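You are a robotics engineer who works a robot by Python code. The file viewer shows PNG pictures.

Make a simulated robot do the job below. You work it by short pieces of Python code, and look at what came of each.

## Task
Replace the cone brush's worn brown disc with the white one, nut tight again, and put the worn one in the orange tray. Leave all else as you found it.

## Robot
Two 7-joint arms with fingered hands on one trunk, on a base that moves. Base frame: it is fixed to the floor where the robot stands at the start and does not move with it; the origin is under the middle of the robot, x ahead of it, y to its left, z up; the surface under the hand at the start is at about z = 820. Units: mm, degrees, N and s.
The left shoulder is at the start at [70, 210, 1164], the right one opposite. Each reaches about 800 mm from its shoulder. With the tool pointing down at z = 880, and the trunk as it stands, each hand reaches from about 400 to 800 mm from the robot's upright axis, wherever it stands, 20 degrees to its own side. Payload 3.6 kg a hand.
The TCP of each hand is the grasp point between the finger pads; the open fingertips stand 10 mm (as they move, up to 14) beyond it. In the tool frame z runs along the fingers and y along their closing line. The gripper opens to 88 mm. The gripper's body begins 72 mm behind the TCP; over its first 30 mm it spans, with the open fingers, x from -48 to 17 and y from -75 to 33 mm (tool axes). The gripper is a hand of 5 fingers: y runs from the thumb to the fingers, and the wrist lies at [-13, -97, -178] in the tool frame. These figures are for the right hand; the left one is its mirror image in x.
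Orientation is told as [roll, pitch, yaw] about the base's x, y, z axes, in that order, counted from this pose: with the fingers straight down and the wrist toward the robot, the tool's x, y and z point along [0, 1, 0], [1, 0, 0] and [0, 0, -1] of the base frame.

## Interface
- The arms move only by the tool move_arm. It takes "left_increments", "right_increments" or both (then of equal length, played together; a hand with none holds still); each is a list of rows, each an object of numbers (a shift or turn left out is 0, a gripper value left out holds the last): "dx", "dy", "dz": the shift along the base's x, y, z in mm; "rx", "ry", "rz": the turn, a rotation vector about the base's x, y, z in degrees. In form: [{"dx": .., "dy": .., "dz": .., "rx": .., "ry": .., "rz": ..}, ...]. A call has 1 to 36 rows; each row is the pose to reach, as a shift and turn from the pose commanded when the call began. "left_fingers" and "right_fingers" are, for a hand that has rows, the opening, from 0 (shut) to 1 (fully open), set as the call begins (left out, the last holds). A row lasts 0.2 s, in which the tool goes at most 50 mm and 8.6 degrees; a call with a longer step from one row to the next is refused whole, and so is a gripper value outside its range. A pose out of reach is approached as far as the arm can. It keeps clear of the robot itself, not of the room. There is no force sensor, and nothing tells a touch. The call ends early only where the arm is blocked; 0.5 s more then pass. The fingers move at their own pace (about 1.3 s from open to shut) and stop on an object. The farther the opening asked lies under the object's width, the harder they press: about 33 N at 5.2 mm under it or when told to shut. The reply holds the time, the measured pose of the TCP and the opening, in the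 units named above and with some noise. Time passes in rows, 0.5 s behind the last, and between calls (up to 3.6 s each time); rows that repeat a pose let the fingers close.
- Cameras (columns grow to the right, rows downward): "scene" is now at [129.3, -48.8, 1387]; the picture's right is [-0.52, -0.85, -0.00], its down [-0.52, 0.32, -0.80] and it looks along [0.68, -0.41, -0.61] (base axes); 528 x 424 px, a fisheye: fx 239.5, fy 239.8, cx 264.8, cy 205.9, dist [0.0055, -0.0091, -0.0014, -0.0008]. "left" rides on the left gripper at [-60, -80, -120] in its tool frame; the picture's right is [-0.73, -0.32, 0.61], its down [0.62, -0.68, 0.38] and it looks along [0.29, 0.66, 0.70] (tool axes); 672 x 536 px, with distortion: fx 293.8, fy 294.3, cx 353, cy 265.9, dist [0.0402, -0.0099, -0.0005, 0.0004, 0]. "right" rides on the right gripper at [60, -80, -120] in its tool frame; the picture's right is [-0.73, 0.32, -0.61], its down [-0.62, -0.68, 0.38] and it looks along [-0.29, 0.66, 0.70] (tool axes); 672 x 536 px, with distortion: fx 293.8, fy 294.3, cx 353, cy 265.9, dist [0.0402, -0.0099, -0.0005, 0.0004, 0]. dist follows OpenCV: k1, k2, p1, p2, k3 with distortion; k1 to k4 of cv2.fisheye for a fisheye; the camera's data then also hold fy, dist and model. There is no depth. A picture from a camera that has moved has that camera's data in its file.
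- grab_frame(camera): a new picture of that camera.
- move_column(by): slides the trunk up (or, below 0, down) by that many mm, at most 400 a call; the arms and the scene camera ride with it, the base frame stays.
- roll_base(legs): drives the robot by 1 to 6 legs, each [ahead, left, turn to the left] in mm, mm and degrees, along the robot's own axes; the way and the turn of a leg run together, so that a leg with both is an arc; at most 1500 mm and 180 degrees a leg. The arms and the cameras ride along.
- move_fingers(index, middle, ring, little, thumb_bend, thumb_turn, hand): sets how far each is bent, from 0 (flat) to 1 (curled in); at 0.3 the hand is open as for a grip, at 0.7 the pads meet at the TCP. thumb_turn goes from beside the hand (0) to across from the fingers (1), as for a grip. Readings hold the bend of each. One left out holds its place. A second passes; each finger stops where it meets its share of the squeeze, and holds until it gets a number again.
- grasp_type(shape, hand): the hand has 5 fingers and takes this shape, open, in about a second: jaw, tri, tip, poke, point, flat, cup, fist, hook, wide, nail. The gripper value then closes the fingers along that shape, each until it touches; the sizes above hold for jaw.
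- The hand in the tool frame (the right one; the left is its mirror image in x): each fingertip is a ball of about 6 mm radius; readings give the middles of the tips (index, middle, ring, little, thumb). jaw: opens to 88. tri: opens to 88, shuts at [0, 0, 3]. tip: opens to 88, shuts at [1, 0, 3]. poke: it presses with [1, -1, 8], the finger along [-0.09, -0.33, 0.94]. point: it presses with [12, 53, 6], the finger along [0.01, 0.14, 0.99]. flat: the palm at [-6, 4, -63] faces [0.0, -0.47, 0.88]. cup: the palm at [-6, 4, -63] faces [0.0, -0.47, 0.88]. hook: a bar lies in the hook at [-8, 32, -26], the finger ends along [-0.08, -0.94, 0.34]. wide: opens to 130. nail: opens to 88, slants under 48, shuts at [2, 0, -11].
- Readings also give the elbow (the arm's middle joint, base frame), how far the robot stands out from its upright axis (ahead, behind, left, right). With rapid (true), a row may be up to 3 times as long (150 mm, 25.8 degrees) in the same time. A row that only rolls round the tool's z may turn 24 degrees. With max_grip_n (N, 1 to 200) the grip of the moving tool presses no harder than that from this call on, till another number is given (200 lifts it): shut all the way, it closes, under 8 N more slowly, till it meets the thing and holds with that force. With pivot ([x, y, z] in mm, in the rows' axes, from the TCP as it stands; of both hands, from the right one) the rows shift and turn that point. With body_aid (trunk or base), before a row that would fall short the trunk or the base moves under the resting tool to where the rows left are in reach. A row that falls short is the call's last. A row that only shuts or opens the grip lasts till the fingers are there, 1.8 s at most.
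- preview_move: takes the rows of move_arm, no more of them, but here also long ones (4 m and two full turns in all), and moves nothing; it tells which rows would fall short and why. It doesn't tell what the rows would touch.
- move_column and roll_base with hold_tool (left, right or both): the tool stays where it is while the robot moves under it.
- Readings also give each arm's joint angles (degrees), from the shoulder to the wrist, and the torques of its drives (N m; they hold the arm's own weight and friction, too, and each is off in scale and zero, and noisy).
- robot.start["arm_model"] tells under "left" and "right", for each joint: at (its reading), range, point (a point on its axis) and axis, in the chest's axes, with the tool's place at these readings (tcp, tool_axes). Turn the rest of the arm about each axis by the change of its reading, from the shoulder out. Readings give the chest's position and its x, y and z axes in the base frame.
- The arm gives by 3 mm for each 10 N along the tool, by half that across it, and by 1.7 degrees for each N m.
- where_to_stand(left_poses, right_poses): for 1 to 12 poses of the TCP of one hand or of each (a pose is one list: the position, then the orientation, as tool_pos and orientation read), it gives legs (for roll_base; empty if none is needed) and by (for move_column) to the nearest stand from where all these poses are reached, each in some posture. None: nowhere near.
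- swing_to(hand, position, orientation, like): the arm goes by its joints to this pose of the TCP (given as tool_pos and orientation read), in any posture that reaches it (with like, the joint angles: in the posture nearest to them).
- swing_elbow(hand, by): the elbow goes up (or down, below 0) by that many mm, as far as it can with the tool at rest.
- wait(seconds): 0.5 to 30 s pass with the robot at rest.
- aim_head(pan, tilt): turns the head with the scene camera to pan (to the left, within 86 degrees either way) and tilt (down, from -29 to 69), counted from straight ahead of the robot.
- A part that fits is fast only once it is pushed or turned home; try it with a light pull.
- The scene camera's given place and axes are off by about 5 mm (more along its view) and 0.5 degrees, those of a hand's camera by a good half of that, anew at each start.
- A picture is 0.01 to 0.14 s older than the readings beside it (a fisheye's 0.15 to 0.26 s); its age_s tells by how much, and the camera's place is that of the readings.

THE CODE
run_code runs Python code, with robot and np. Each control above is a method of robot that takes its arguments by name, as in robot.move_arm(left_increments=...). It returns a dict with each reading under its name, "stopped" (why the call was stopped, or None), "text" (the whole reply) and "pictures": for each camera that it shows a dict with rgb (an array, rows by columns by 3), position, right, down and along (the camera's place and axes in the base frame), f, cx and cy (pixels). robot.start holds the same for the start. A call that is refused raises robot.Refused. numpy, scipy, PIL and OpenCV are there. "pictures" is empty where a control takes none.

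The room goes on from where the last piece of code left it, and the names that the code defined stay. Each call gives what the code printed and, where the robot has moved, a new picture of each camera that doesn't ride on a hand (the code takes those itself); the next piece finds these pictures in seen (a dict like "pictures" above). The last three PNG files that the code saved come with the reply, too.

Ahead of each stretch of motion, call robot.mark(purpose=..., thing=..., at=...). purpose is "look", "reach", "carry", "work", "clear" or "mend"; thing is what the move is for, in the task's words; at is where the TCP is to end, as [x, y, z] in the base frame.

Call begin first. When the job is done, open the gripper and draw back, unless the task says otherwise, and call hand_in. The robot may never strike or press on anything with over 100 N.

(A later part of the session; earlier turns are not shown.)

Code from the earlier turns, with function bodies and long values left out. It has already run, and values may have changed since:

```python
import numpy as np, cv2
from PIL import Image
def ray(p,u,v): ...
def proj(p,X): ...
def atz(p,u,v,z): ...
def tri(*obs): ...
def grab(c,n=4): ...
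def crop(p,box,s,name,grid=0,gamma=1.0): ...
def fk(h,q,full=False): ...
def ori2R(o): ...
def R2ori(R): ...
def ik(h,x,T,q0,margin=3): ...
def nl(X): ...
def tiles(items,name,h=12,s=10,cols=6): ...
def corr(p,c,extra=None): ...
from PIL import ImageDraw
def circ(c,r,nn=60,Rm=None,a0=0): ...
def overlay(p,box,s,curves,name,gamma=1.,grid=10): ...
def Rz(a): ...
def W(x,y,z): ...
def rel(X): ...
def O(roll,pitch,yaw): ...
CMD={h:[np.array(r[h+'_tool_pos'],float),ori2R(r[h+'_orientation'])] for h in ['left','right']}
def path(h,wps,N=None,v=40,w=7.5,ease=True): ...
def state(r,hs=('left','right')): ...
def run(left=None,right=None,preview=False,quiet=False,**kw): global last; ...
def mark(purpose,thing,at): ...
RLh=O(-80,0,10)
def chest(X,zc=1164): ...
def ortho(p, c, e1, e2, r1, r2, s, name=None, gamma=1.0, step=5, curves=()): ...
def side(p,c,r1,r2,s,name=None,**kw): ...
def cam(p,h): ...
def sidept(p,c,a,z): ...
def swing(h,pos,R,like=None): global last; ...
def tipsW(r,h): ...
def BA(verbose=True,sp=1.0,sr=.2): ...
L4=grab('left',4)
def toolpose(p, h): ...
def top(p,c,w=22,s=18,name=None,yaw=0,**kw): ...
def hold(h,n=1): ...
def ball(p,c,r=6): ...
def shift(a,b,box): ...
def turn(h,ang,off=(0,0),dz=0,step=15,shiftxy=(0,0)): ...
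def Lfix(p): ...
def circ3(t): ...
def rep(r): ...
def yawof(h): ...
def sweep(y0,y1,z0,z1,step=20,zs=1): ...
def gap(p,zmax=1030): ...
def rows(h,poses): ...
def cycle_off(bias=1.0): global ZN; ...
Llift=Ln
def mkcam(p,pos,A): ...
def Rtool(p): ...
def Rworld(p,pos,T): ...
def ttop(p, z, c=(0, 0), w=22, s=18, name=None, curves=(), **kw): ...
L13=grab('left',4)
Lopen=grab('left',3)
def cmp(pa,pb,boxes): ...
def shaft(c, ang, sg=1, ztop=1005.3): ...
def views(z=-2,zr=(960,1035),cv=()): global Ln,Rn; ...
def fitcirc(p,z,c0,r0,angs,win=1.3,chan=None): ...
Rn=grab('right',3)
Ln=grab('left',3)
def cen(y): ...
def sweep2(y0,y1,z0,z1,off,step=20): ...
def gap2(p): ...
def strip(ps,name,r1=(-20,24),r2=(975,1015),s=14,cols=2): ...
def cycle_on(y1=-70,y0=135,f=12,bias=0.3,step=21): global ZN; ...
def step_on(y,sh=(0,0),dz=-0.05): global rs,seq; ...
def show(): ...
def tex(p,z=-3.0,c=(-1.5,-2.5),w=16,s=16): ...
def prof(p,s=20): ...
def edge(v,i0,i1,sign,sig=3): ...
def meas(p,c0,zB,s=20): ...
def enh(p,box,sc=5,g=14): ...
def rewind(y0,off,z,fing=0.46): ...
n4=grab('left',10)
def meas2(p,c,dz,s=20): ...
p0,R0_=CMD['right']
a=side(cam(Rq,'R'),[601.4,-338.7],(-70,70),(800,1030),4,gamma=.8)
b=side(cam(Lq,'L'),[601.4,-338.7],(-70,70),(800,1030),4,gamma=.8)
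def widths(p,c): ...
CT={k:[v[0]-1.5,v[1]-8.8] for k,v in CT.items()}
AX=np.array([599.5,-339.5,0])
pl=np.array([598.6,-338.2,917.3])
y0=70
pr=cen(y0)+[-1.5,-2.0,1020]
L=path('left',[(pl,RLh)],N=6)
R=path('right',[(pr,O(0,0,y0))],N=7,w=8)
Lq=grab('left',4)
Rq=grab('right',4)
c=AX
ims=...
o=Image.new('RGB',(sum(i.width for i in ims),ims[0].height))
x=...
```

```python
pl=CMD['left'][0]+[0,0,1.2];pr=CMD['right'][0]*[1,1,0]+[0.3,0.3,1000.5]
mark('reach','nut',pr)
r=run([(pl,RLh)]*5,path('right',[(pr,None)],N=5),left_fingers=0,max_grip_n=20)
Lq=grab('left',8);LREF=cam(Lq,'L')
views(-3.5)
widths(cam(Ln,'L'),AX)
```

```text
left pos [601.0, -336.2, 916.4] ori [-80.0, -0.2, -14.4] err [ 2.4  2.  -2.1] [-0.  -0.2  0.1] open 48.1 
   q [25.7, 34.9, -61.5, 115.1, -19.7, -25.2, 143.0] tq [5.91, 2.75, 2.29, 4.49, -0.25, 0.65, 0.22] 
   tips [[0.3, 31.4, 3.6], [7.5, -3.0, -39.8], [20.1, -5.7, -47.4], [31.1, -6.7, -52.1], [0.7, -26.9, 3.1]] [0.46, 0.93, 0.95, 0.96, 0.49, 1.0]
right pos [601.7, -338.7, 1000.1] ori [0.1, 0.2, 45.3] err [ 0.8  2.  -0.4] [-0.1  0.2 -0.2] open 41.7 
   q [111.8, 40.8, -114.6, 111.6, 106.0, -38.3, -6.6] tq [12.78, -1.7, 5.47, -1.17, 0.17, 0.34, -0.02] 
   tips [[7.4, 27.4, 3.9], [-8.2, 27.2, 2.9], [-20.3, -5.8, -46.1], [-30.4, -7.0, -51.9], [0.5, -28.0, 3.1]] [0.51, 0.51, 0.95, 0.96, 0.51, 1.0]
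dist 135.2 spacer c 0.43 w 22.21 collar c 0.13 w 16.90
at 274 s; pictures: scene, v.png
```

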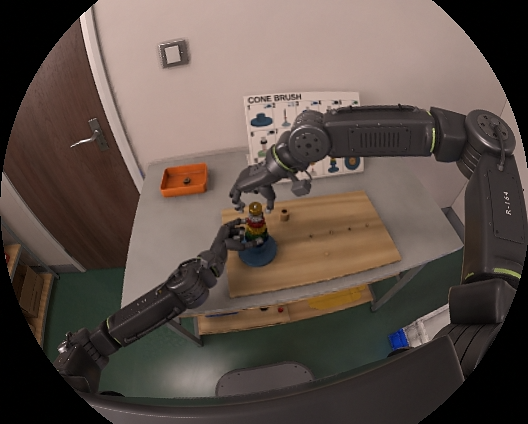

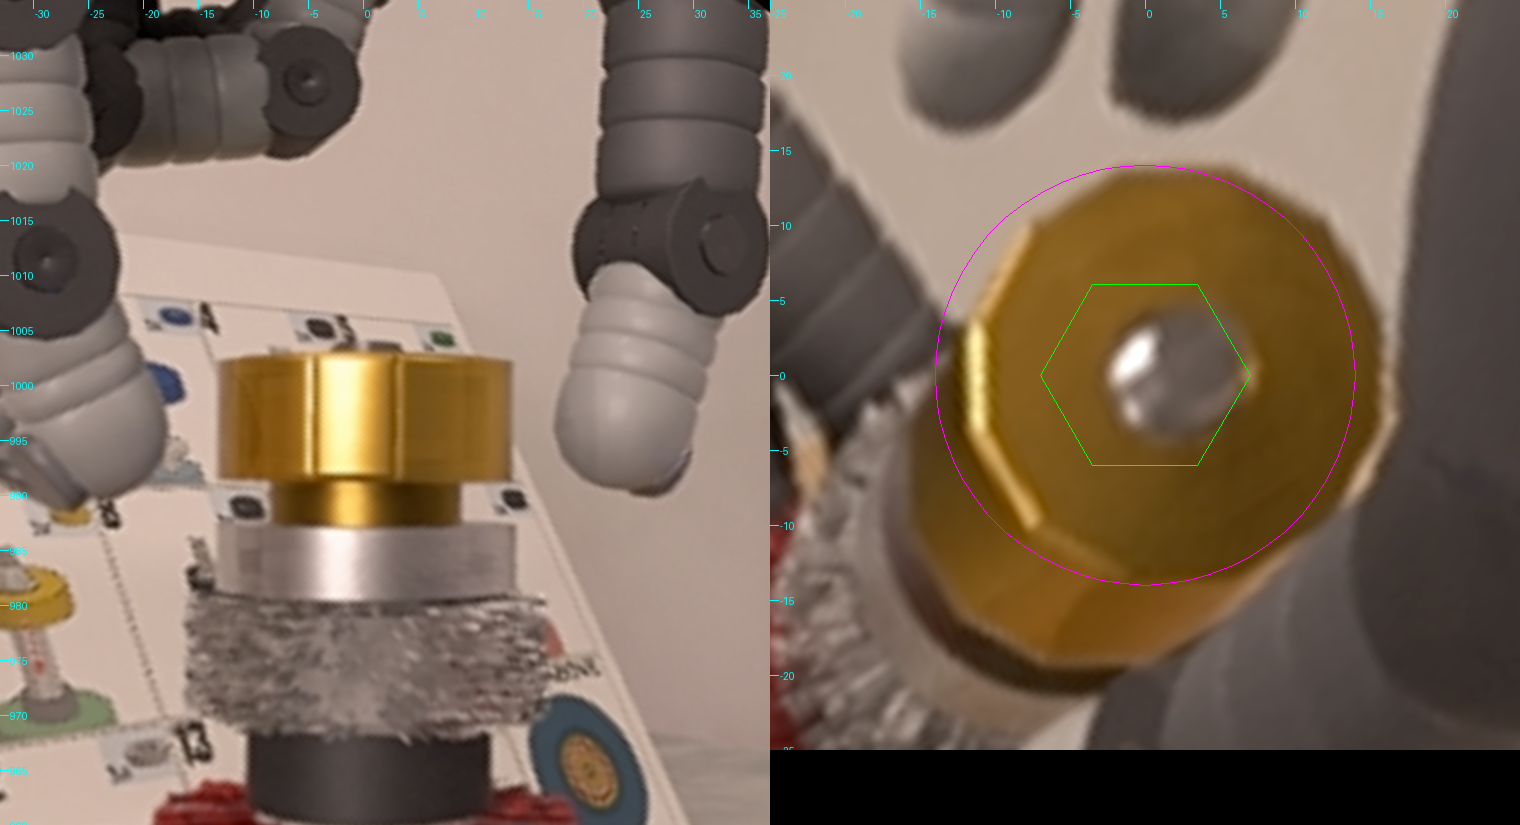

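```python
seq=[Ln];rs=[]
p0,R0_=CMD['right'];p1=p0+R0_@np.array([-2.8,-1.0,0])
mark('work','nut (tighten)',p1)
r=run(None,[(p1,R0_)]*2,right_fingers=0,max_grip_n=20,quiet=True);rep(r)
seq.append(grab('left',1));rs.append(grab('right',1))
r=step_on(48,sh=(0.0,0.0),dz=-0.1)
print(r['right_joint torques'],r['left_joint torques'],r['left_fingertips'],r['left_tool_pos'])
show()
```

```text
275.2 [0.3, 0.1, 45.5] err [ 0.8  2.4 -1.5] 21.8 [[7.8, 14.8, 3.8], [-8.6, 18.4, 3.4], [0.1, -19.1, 2.6]] (array([-4.1, -0.3]), 19.2) [0.06, 0.33, 0.01] [-0.25, 0.94, 0.28]
276.6 [0.3, 0.1, 23.6] err [ 0.7  1.  -3. ] 15.0 [[7.2, 12.3, 2.2], [-7.1, 14.6, 2.8], [-4.3, -17.0, 1.2]] (array([-2.3, -0.9]), 16.2) [-0.16, -0.19, 0.01] [-0.36, 1.09, 0.35]
[12.14, -1.24, 4.09, -2.06, -0.16, -0.19, 0.01] [6.72, 0.28, 2.81, 6.3, -0.36, 1.09, 0.35] [[-0.9, 29.5, 2.4], [7.1, -2.3, -49.1], [22.1, -4.3, -55.3], [30.7, -5.0, -59.1], [-1.2, -26.4, 2.2]] [601.4, -336.7, 915.6]
at 277 s; pictures: scene, a.png, b.png
```

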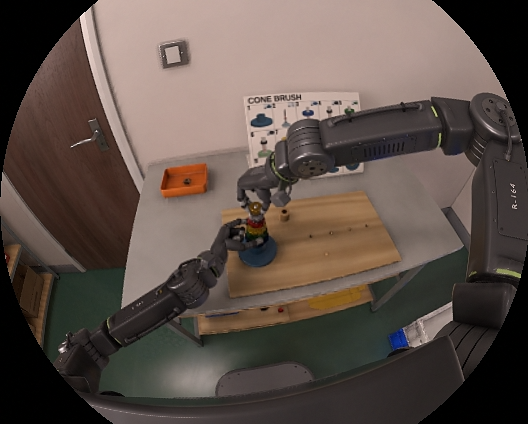

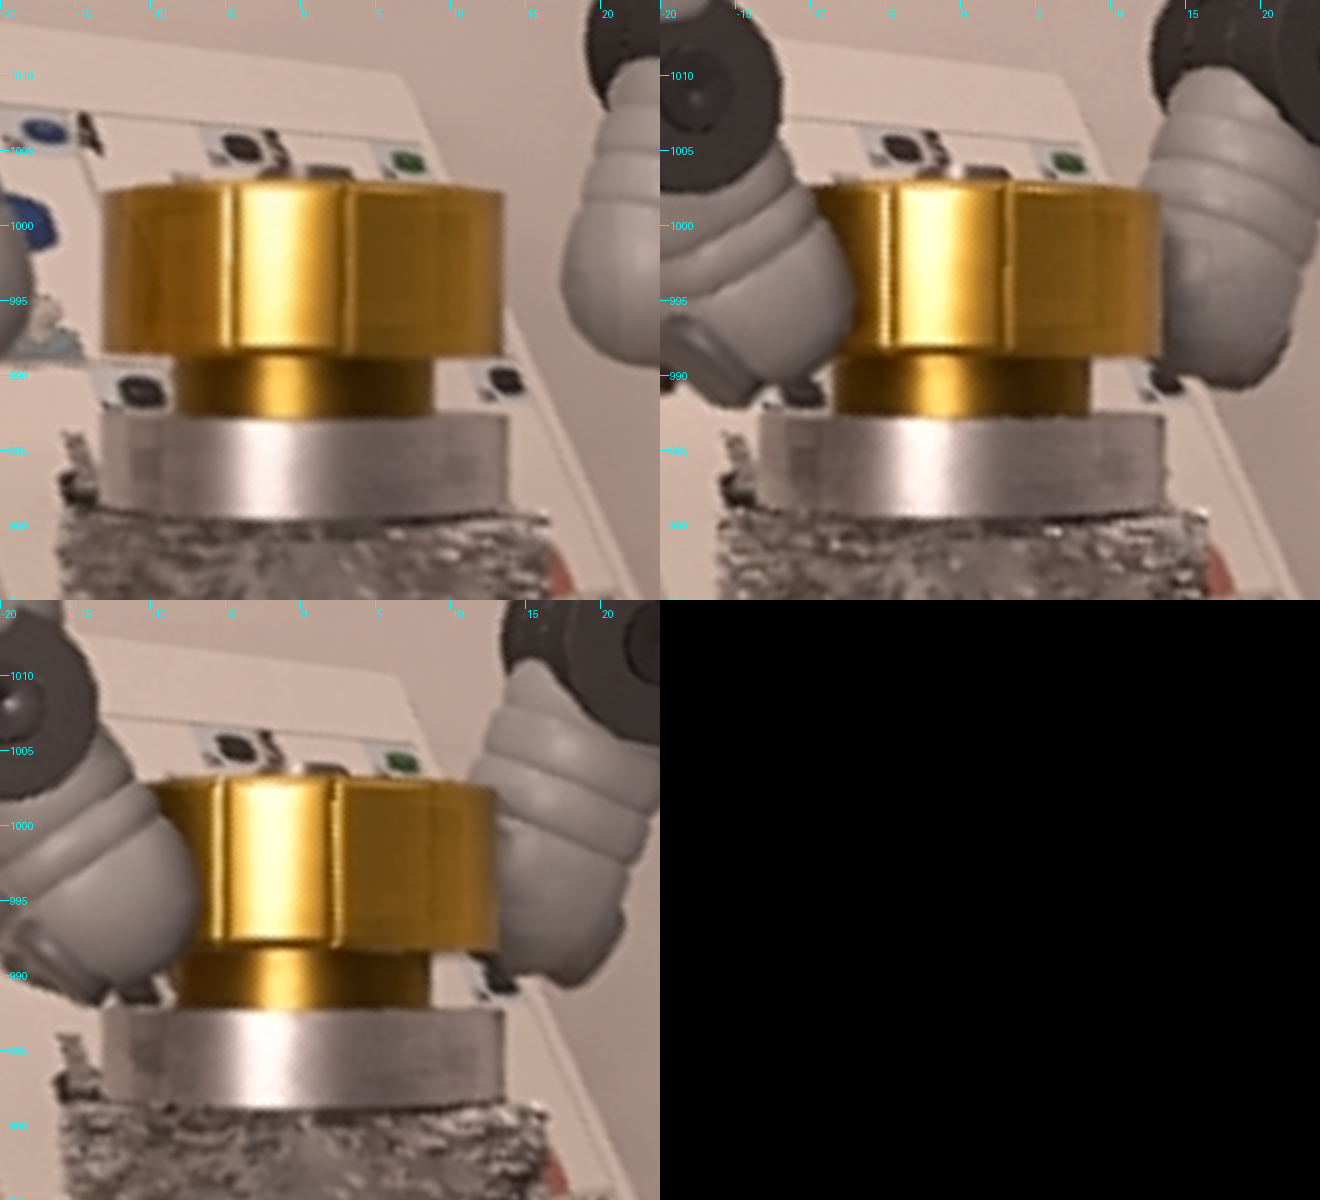

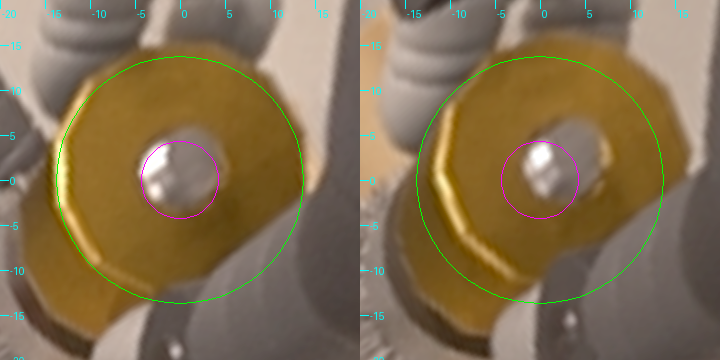

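```python
seq=seq[-1:];rs=rs[-1:]
r=step_on(30,sh=(0.0,0.0),dz=0)
print(r['right_joint torques'],r['left_joint torques'],r['left_fingertips'],r['left_tool_pos'])
show()
```

```text
277.8 [0.2, -0.6, 5.8] err [ 0.3  2.3 10.9] 11.4 [[5.2, 10.5, 2.8], [-8.7, 4.2, 0.3], [0.5, -1.7, -2.2]] (array([-1.1,  5.9]), 7.8) [1.02, -0.5, -0.05] [0.18, 1.32, 0.13]
[2.28, -3.91, -1.34, 1.77, 1.02, -0.5, -0.05] [5.85, -0.68, 0.47, 4.54, 0.18, 1.32, 0.13] [[2.8, 26.9, 3.2], [7.1, -2.3, -49.1], [22.0, -4.2, -55.5], [32.2, -4.0, -58.5], [-0.4, -22.8, 2.3]] [601.1, -333.4, 919.5]
at 279 s; pictures: scene, a.png, b.png
```

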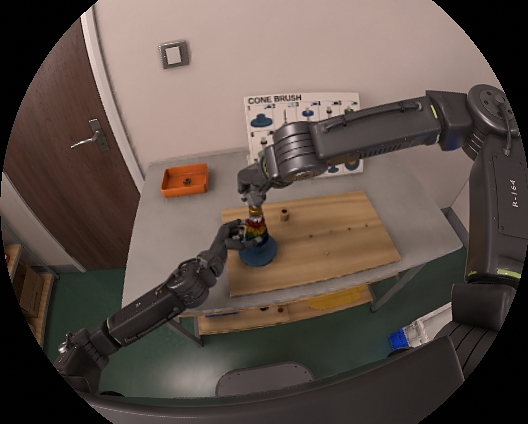

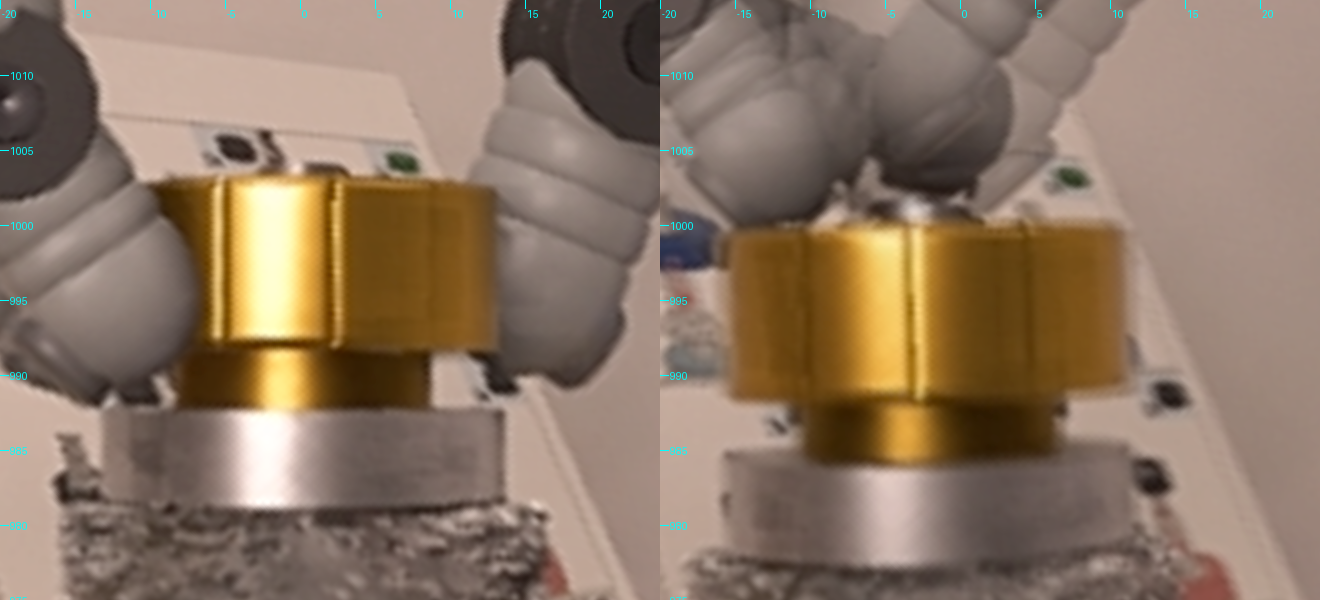

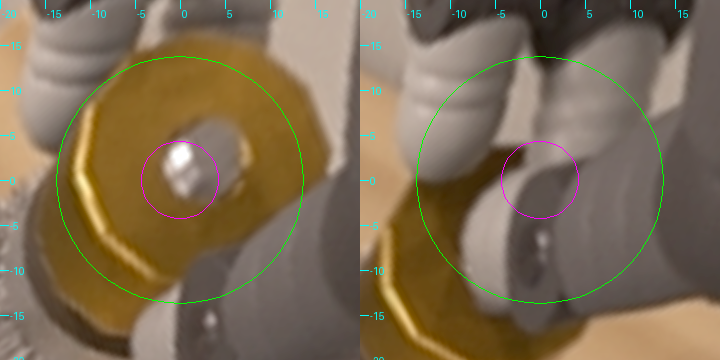

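```python
preL=seq[0]
p0,R0_=CMD['right']
mark('mend','nut (lift the slipped fingers off)',p0+[0,0,21])
r=run(hold('left',4),[(p0+[0,0,z],R0_) for z in (5,13,19,21)],left_fingers=0.68,max_grip_n=20)
Lq2=grab('left',8);Rq2=grab('right',4)
a=side(cam(Rq2,'R'),AX,(-60,60),(830,1030),4.5,gamma=.8);b=side(cam(Lq2,'L'),AX,(-60,60),(830,1030),4.5,gamma=.8)
o=Image.new('RGB',(a.width*2,a.height));o.paste(a,(0,0));o.paste(b,(a.width,0));o.save('a.png')
widths(cam(Lq2,'L'),AX)
ims=[side(cam(p,'L'),c,(-24,24),(915,1010),9,gamma=.7) for p,c in [(L4,[605.4,-328.7]),(n4,[599.5,-335]),(Lq,AX),(preL,AX),(Lq2,AX)]]
w,h=ims[0].size;o=Image.new('RGB',(w*5,h))
for i,im in enumerate(ims): o.paste(im,(i*w,0))
o.save('b.png')
```

```text
left pos [600.7, -336.6, 916.7] ori [-79.9, -0.1, -14.4] err [ 2.1  1.6 -1.8] [ 0.1 -0.1  0.1] open 62.2 
   q [25.6, 34.8, -61.4, 114.8, -19.9, -25.0, 143.0] tq [5.17, 2.13, 2.33, 4.29, -0.25, 0.75, 0.19] 
   tips [[0.4, 37.0, 3.2], [7.1, -2.4, -40.8], [21.4, -6.4, -47.8], [30.9, -7.4, -53.1], [0.6, -37.5, 1.7]] [0.42, 0.94, 0.96, 0.97, 0.41, 1.0]
right pos [603.2, -341.3, 1018.6] ori [0.2, 0.0, 5.7] err [ 0.4  1.7 -2.8] [0.2 0.  0.2] open 0.0 
   q [123.1, 35.5, -121.3, 122.1, 71.6, -46.1, 66.3] tq [11.93, -1.72, 4.83, -1.44, -0.2, 0.12, 0.02] 
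   tips [[8.2, 2.7, 4.6], [-7.4, 2.2, 3.2], [-20.9, -6.1, -46.1], [-30.5, -6.8, -51.9], [0.7, -4.9, 2.8]] [0.69, 0.71, 0.95, 0.96, 0.7, 1.0]
dist 134.4 spacer c 0.80 w 22.26 collar c 0.61 w 16.66
at 281 s; pictures: scene, a.png
```

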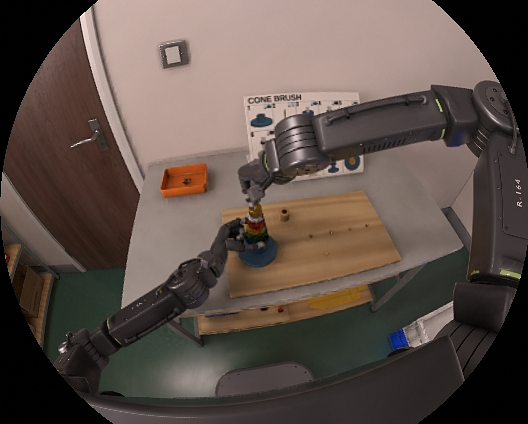

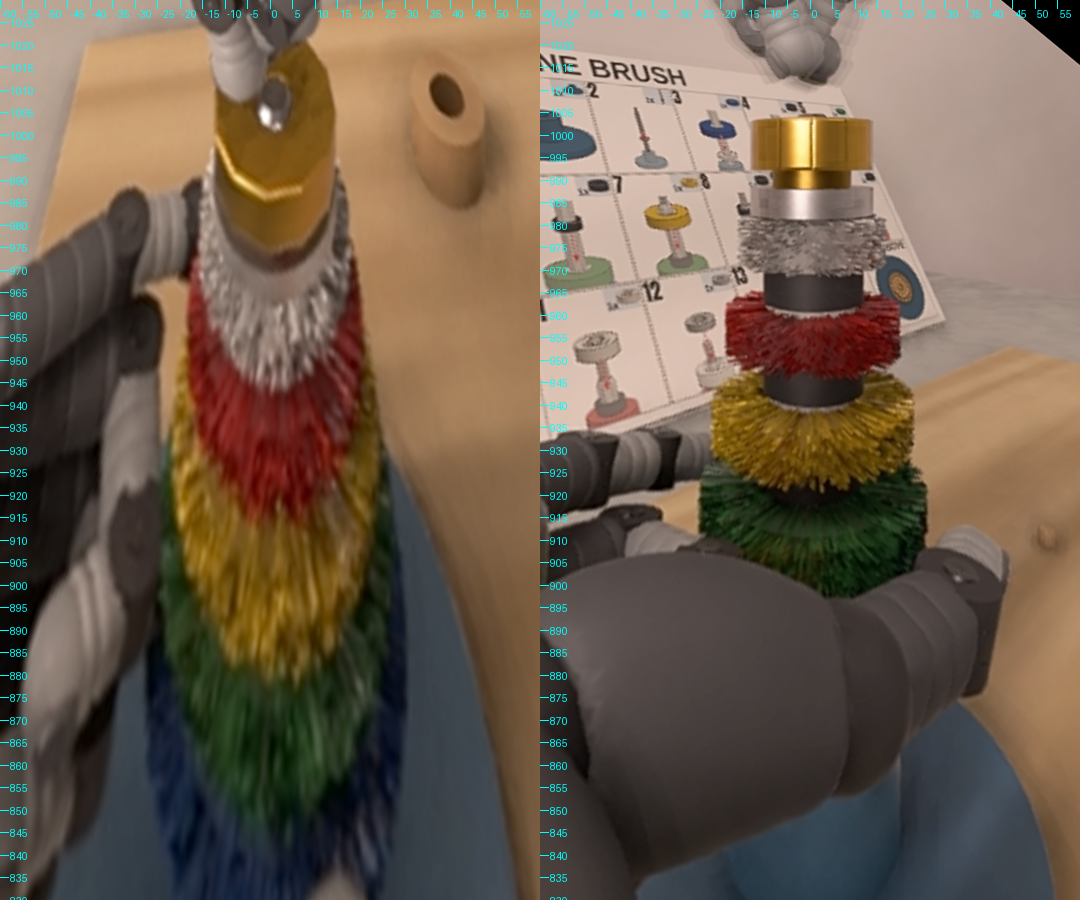

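```python
ims=[side(cam(p,'L'),c,(-24,24),(915,1010),7.5,gamma=.7) for p,c in [(L4,[605.4,-328.7]),(n4,[599.5,-335]),(Lq,AX),(preL,AX),(Lq2,AX)]]
w,h=ims[0].size;o=Image.new('RGB',(w*5,h))
for i,im in enumerate(ims): o.paste(im,(i*w,0))
o.save('c.png');print(o.size)
```

```text
(1800, 713)
at 281 s; pictures: c.png
```

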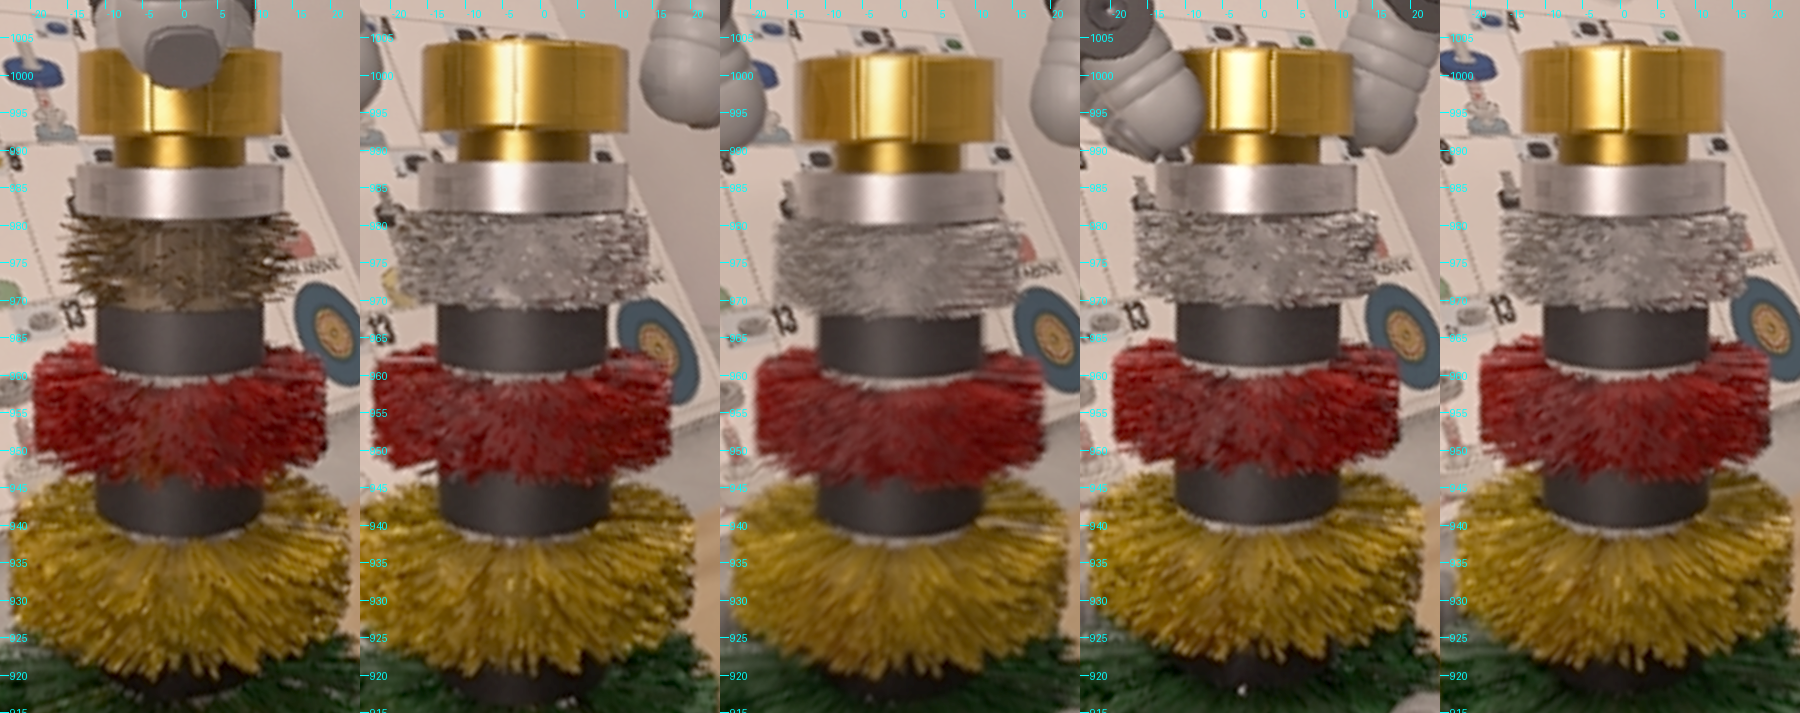

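```python
pl=CMD['left'][0]+RLh[:,2]*[1,1,0]*2.5+[0,0,-0.7]
y0=59;pr=np.array([602.0,-342.8,999.5])
mark('reach','nut (grip anew for the last turn)',pr)
R=path('right',[(np.r_[pr[:2],1020],O(0,0,y0-6)),(pr,O(0,0,y0))],N=9,v=12,w=7)
L=path('left',[(pl,RLh)],N=3)
r=run(L,R,right_fingers=0.48,max_grip_n=20)
Lq=grab('left',6);LREF=cam(Lq,'L')
views(-5)
widths(cam(Ln,'L'),AX)
top(cam(Rn,'R'),[AX[0],AX[1],915],w=65,s=6.5,curves=[circ([601,-340,915],24)],gamma=.8).save('c.png')
```

```text
left pos [600.1, -339.2, 915.6] ori [-79.8, -0.1, -14.4] err [ 2.1  1.4 -2.2] [ 0.2 -0.1  0.1] open 60.4 
   q [25.4, 34.2, -61.4, 114.4, -20.2, -25.1, 142.8] tq [5.94, 0.8, 1.64, 4.81, -0.02, 0.99, 0.19] 
   tips [[0.1, 35.3, 2.7], [6.8, -3.3, -39.1], [21.3, -5.7, -46.8], [30.4, -6.9, -52.2], [0.4, -36.8, 0.7]] [0.42, 0.93, 0.95, 0.96, 0.42, 1.0]
right pos [602.6, -340.9, 998.4] ori [0.0, 0.0, 34.5] err [ 0.6  1.9 -1.1] [0. 0. 0.] open 41.7 
   q [116.4, 39.7, -120.2, 115.4, 93.6, -34.3, 15.4] tq [11.87, -1.15, 5.56, -1.38, 0.09, 0.39, 0.0] 
   tips [[7.1, 26.8, 3.2], [-7.1, 27.2, 2.4], [-20.2, -6.5, -46.2], [-31.3, -7.2, -51.8], [-0.3, -27.5, 2.0]] [0.51, 0.51, 0.95, 0.96, 0.5, 1.0]
dist 133.6 spacer c 2.57 w 21.89 collar c 2.69 w 16.52
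at 285 s; pictures: scene, v.png, c.png
```

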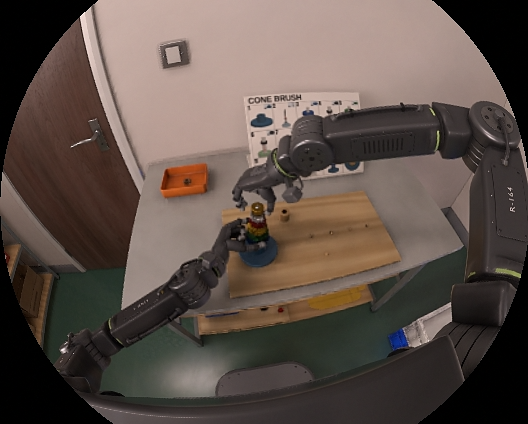

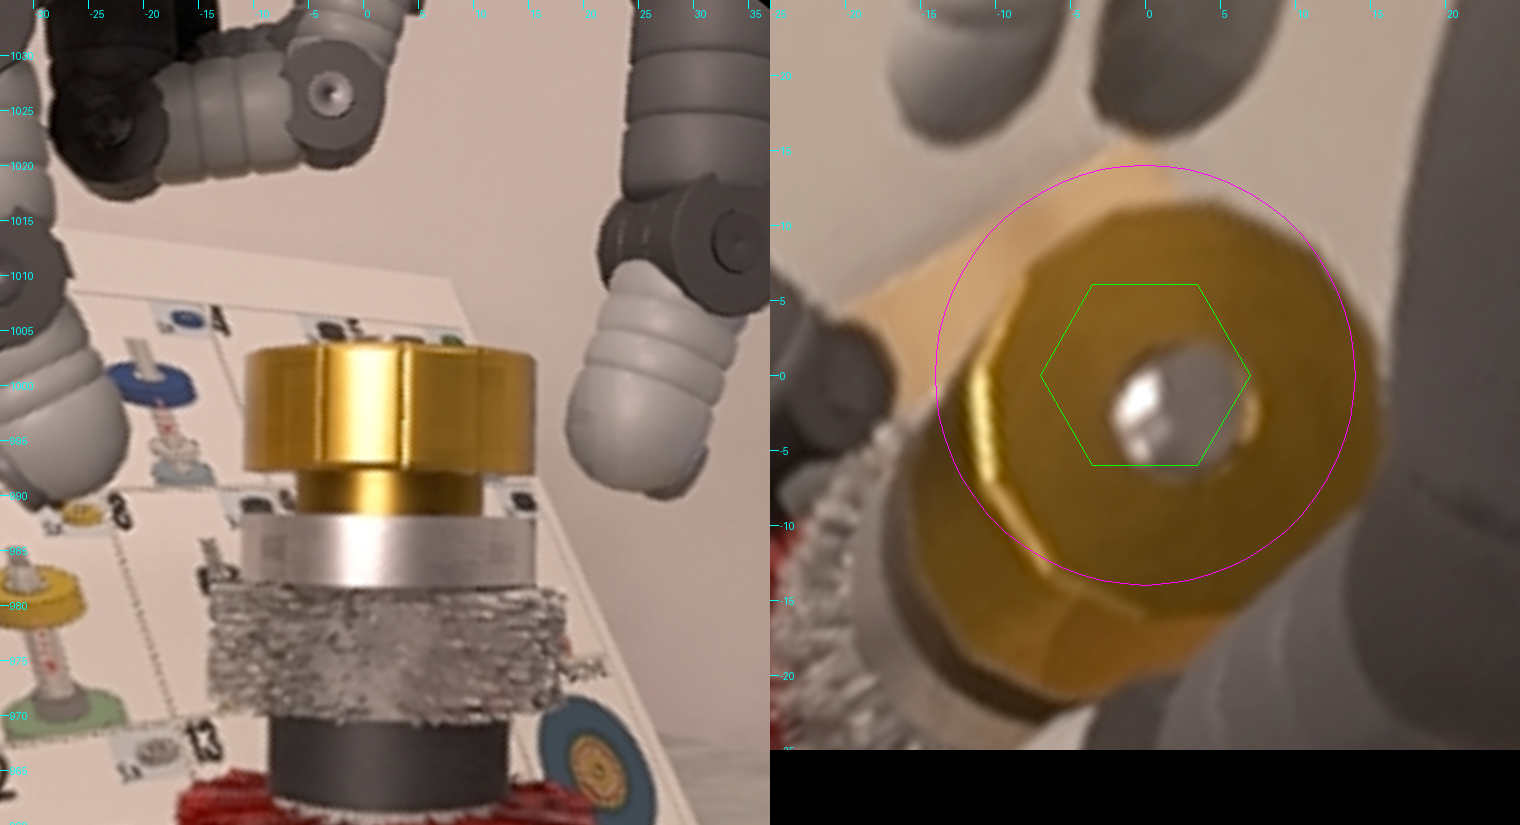

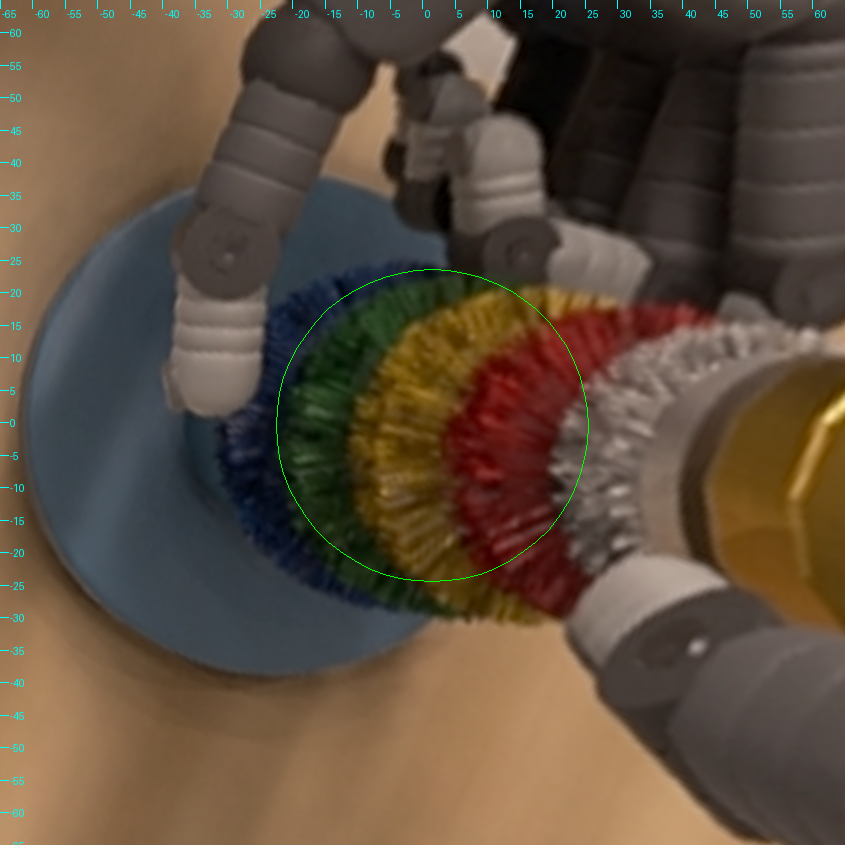

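```python
pl=CMD['left'][0]-RLh[:,2]*[1,1,0]*1.5
mark('reach','cone brush (hold by the green disc)',pl)
r=run([(pl,RLh)]*4,None,left_fingers=0,max_grip_n=20)
Lq=grab('left',2);Lq=grab('left',6);LREF=cam(Lq,'L')
views(-5.5)
widths(cam(Ln,'L'),AX);Lpre=Lq
```

```text
left pos [600.3, -339.5, 916.1] ori [-79.9, -0.1, -14.4] err [ 1.9 -0.3 -1.7] [ 0.1 -0.1  0.1] open 42.0 
   q [25.4, 34.3, -61.4, 114.5, -20.2, -25.0, 142.8] tq [5.78, 1.14, 1.32, 4.48, 0.0, 0.91, 0.12] 
   tips [[1.3, 28.4, 2.5], [8.3, -2.4, -41.7], [21.1, -5.6, -49.4], [30.7, -6.9, -54.5], [0.7, -26.8, 2.0]] [0.5, 0.95, 0.97, 0.98, 0.51, 1.0]
dist 134.1 spacer c 4.04 w 22.25 collar c 4.54 w 16.84
at 287 s; pictures: scene, v.png
```

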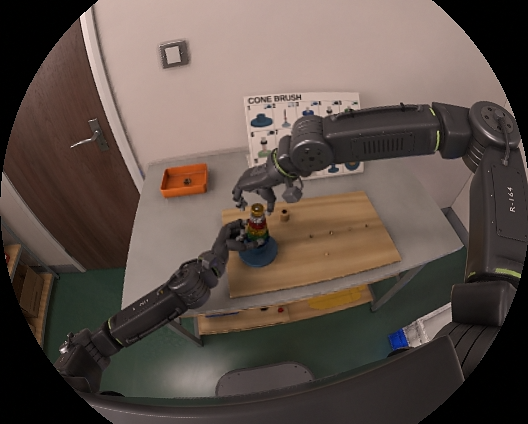

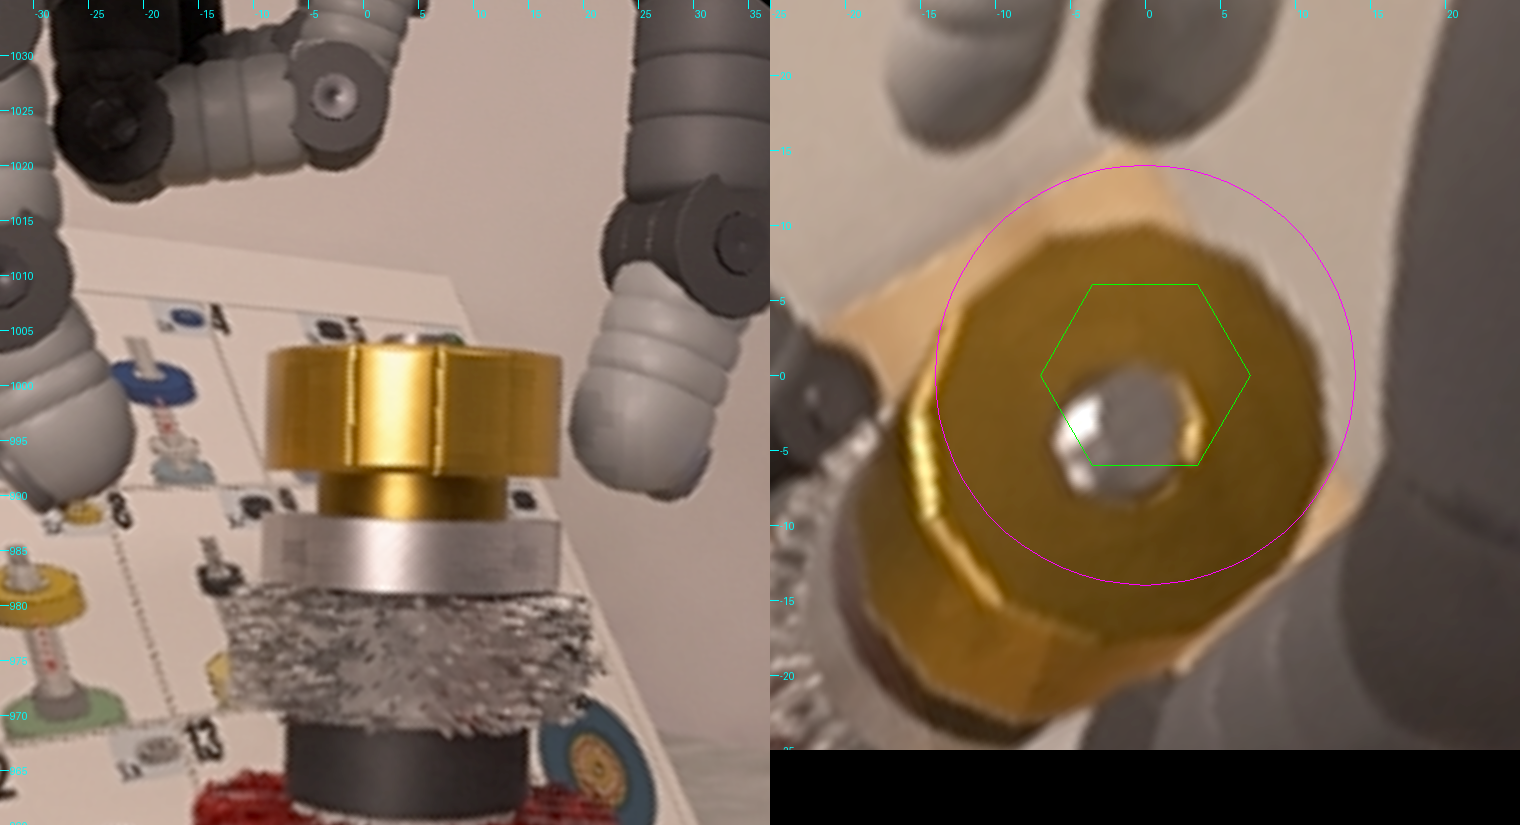

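```python
p0,R0_=CMD['right'];p1=p0+R0_@np.array([-0.3,-2.6,0])
mark('work','nut (tighten)',p1)
ps=[(p1,R0_)]*5+[(p1+[0,0,dz],O(0,0,y)) for y,dz in [(52,-.3),(41,-.8),(30,-1.3),(23,-1.5),(23,-1.5),(35,-1.0)]]
r=run(None,ps,right_fingers=0,max_grip_n=26,quiet=True);r1=r
r=run(None,hold('right',2),right_fingers=0.48,quiet=True)
rep(r1);print(r1['left_tool_pos'],r1['left_fingertips']);rep(r);print(r['left_tool_pos'],r['left_fingertips'])
Lq=grab('left',2);Lpost=grab('left',6)
ims=[side(Lfix(p),AX,(-22,30),(915,1010),10,gamma=.7) for p in [Lpre,Lpost]]
w,h=ims[0].size;o=Image.new('RGB',(w*2,h))
for i,im in enumerate(ims): o.paste(im,(i*w,0))
o.save('d.png')
```

```text
289.9 [0.0, -0.3, 10.1] err [2.1 1.4 1.4] 5.0 [[10.7, 10.0, 5.6], [-6.5, 9.1, 3.1], [-3.5, -21.8, 4.7]] (array([ 2.9, -5.6]), 17.4) [0.35, -0.08, -0.06] [-0.73, 0.9, -0.03]
[600.0, -337.6, 913.9] [[-10.7, 20.0, 3.7], [7.3, -2.2, -48.9], [21.0, -2.8, -55.1], [31.4, -4.9, -60.4], [0.9, -24.7, 1.8]]
291.0 [0.0, -0.1, 10.4] err [ 1.8  1.5 -0.9] 41.0 [[6.8, 26.5, 2.8], [-7.0, 26.6, 4.1], [0.2, -27.5, 3.0]] (array([-0.3, -0. ]), 27.5) [-0.19, 0.11, 0.0] [-0.88, 1.37, 0.14]
[599.7, -337.7, 914.8] [[-11.8, 19.7, 3.4], [7.3, -2.2, -48.9], [21.0, -2.8, -55.1], [31.4, -4.9, -60.4], [-2.2, -24.7, 1.6]]
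at 291 s; pictures: scene, d.png
```

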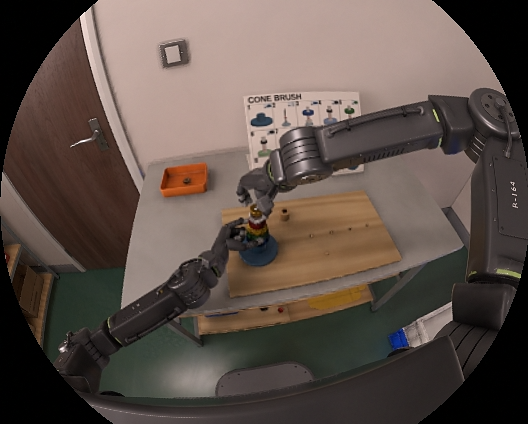

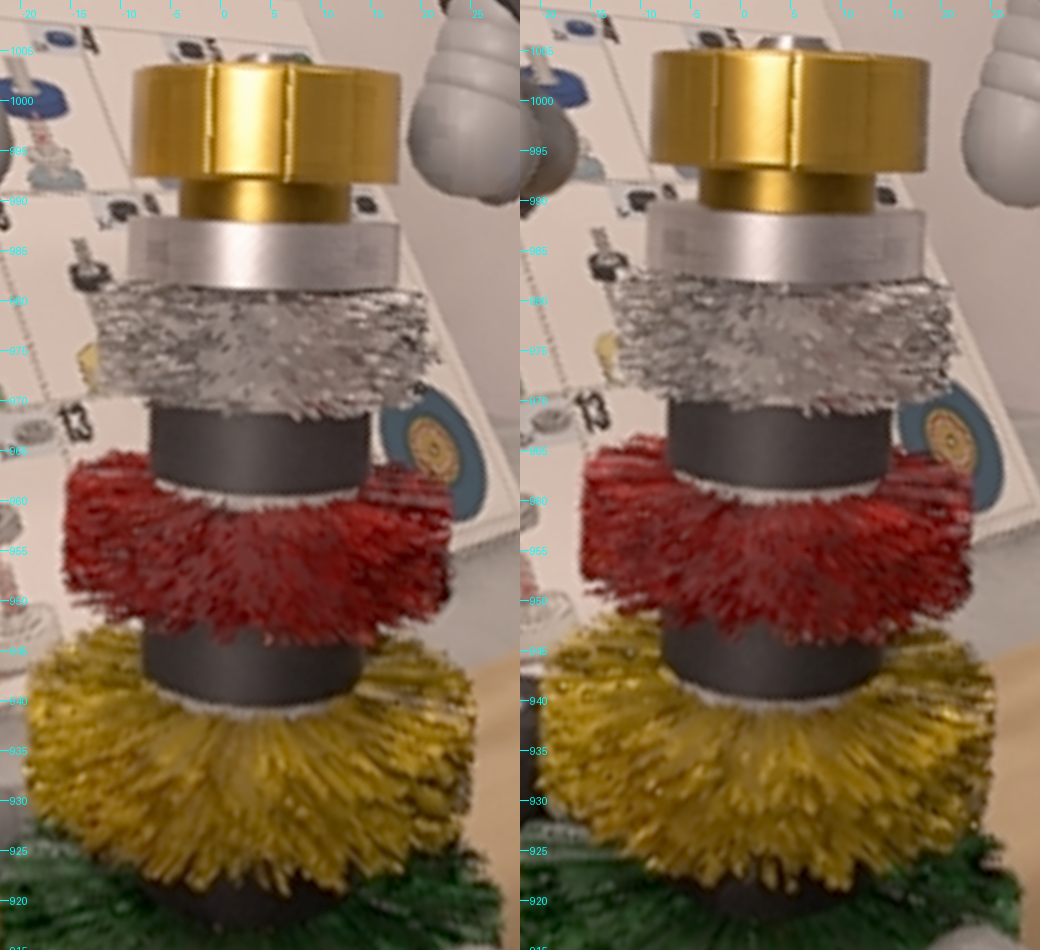

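```python
pl=CMD['left'][0]-RLh[:,2]*[1,1,0]*6
mark('clear','cone brush',pl)
r=run([(CMD['left'][0],RLh)]+path('left',[(pl,RLh)],N=3),None,left_fingers=0.8)
Lq=grab('left',3);Lq3=grab('left',10);Rq3=grab('right',6)
def axis_fit(p,c):
    s=20;im=np.array(side(p,c,(-24,24),(930,1012),s,gamma=1,step=0)).astype(float)
    I=lambda z:int((1012-z)*s);J=lambda a:int((a+24)*s);Aa=lambda j:(j+.5)/s-24
    gold=(im[...,0]-im[...,2])/(im[...,0]+im[...,2]+1);lum=im.mean(2)
    row=lum[I(968.0):I(966.0)].mean(0);l=Aa(edge(row,J(-17),J(-5),-1));rr=Aa(edge(row,J(6),J(19),1))
    row=gold[I(991.3):I(989.8)].mean(0);l2=Aa(edge(row,J(-14),J(-2),1));r2=Aa(edge(row,J(4),J(16),-1))
    return (l+rr)/2,rr-l,(l2+r2)/2,r2-l2
def unwrap(p,c,r,z0,z1,s=10,A=50):
    a1,w1,a2,w2=axis_fit(p,c)
    d=np.array([c[0],c[1],0.])-p['position'];d[2]=0;D=np.linalg.norm(d);d/=D;e1=np.array([d[1],-d[0],0])
    k=22.5/w1
    th=np.radians(np.arange(-A,A,.25));zz=np.arange(z1,z0,-1/s);TH,ZZ=np.meshgrid(th,zz)
    aa=a1+(a2-a1)*(ZZ-967)/23.5
    C0=p['position']+(np.array([c[0],c[1],0])+aa[...,None]*e1+ZZ[...,None]*np.array([0,0,1.])-p['position'])*k
    X=C0+r*(np.sin(TH)[...,None]*e1-np.cos(TH)[...,None]*d)
    Xc=(X.reshape(-1,3)-p['position'])@np.array([p['right'],p['down'],p['along']]).T
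    x=Xc[:,0]/Xc[:,2];y=Xc[:,1]/Xc[:,2];q=x*x+y*y;kk=p['dist']
    g=1+kk[0]*q+kk[1]*q**2;xd=x*g+2*kk[2]*x*y+kk[3]*(q+2*x*x);yd=y*g+kk[2]*(q+2*y*y)+2*kk[3]*x*y
    u=(xd*p['f']+p['cx']).reshape(TH.shape).astype(np.float32);v=(yd*p['fy']+p['cy']).reshape(TH.shape).astype(np.float32)
    return cv2.remap(p['rgb'],u,v,cv2.INTER_CUBIC)
sets=[('L4',L4,[605.4,-328.7]),('Lq2',Lq2,AX),('Lpre',Lpre,AX),('Lq3',Lq3,AX)]
cols=[]
for n,p,c in sets:
    P_=cam(p,'L');print(n,np.round(axis_fit(P_,c),2))
    cols.append(np.vstack([unwrap(P_,c,13.6,991,1004),unwrap(P_,c,16,968,982),unwrap(P_,c,19,949,964),unwrap(P_,c,22,928,946)]))
o=(255*(np.hstack(cols)/255.)**.7).astype(np.uint8);o=Image.fromarray(o);d=ImageDraw.Draw(o)
for i in range(4):
    for t in range(-40,50,10): d.line([(i*400+200+t*4,0),(i*400+200+t*4,8)],fill=(0,255,255));d.text((i*400+200+t*4,8),str(t),fill=(0,255,255))
o.save('e.png')
```

```text
left pos [601.0, -332.9, 915.7] ori [-79.8, -0.1, -14.5] err [ 1.2  0.5 -2.1] [ 0.2 -0.1  0. ] open 68.7 
   q [25.1, 35.4, -61.0, 115.4, -19.7, -24.8, 142.8] tq [5.69, 3.15, 2.44, 4.76, -0.23, 0.89, 0.28] 
   tips [[0.1, 40.6, 2.5], [6.9, -2.4, -39.9], [19.2, -5.9, -46.1], [30.7, -7.5, -52.4], [-0.4, -42.1, 2.9]] [0.38, 0.93, 0.95, 0.96, 0.38, 0.99]
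L4 [-0.04 22.55  0.   17.09]
Lq2 [ 0.79 22.26  0.61 16.66]
Lpre [ 4.04 22.25  4.53 16.87]
Lq3 [ 0.44 22.15  0.36 16.82]
at 293 s; pictures: scene, e.png
```

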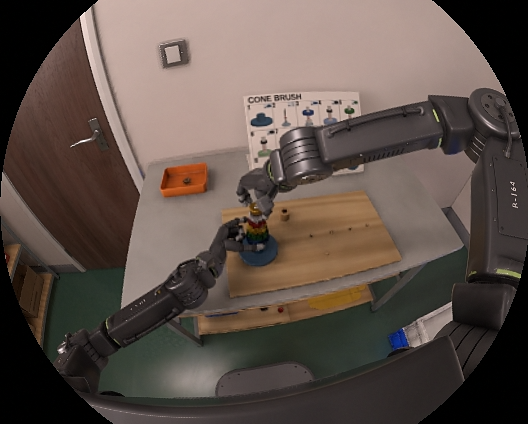

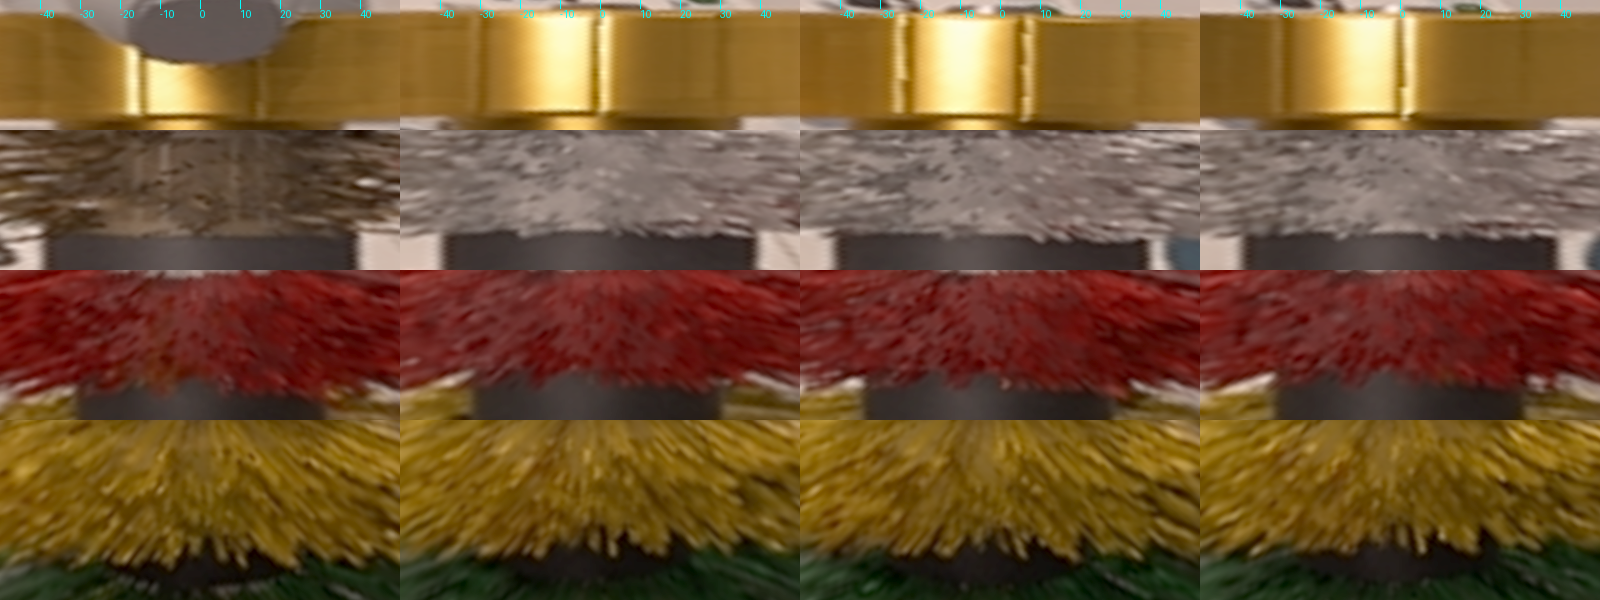

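```python
robot.wait(seconds=4)
Lq4=grab('left',10)
def sheet(sets,name):
    cols=[]
    for n,p,c in sets:
        P_=cam(p,'L');print(n,np.round(axis_fit(P_,c),2))
        cols.append(np.vstack([unwrap(P_,c,13.6,989,1007),unwrap(P_,c,16,968,982),unwrap(P_,c,19,949,964),unwrap(P_,c,22,928,946)]))
    o=(255*(np.hstack(cols)/255.)**.7).astype(np.uint8);o=Image.fromarray(o);d=ImageDraw.Draw(o)
    for i in range(len(sets)):
        for t in range(-40,50,10): d.line([(i*400+200+t*4,0),(i*400+200+t*4,8)],fill=(0,255,255));d.text((i*400+200+t*4,8),str(t),fill=(0,255,255))
    o.save(name)
sheet([('n4',n4,[600.5,-335]),('preL',preL,AX),('Lq3',Lq3,AX),('Lq4',Lq4,AX)],'f.png')
ims=[side(cam(p,'L'),c,(-18,18),(955,1008),15,gamma=.8) for p,c in [(L4,[605.4,-328.7]),(Llift,[605.4,-328.7]),(Lq4,[598.7,-341.5])]]
w,h=ims[0].size;o=Image.new('RGB',(w*3,h))
for i,im in enumerate(ims): o.paste(im,(i*w,0))
o.save('g.png')
```

```text
n4 [-1.4  22.99 -1.12 17.28]
preL [-0.25 22.04 -0.27 16.26]
Lq3 [ 0.44 22.15  0.36 16.82]
Lq4 [ 0.44 22.13  0.36 16.76]
at 297 s; pictures: scene, f.png, g.png
```

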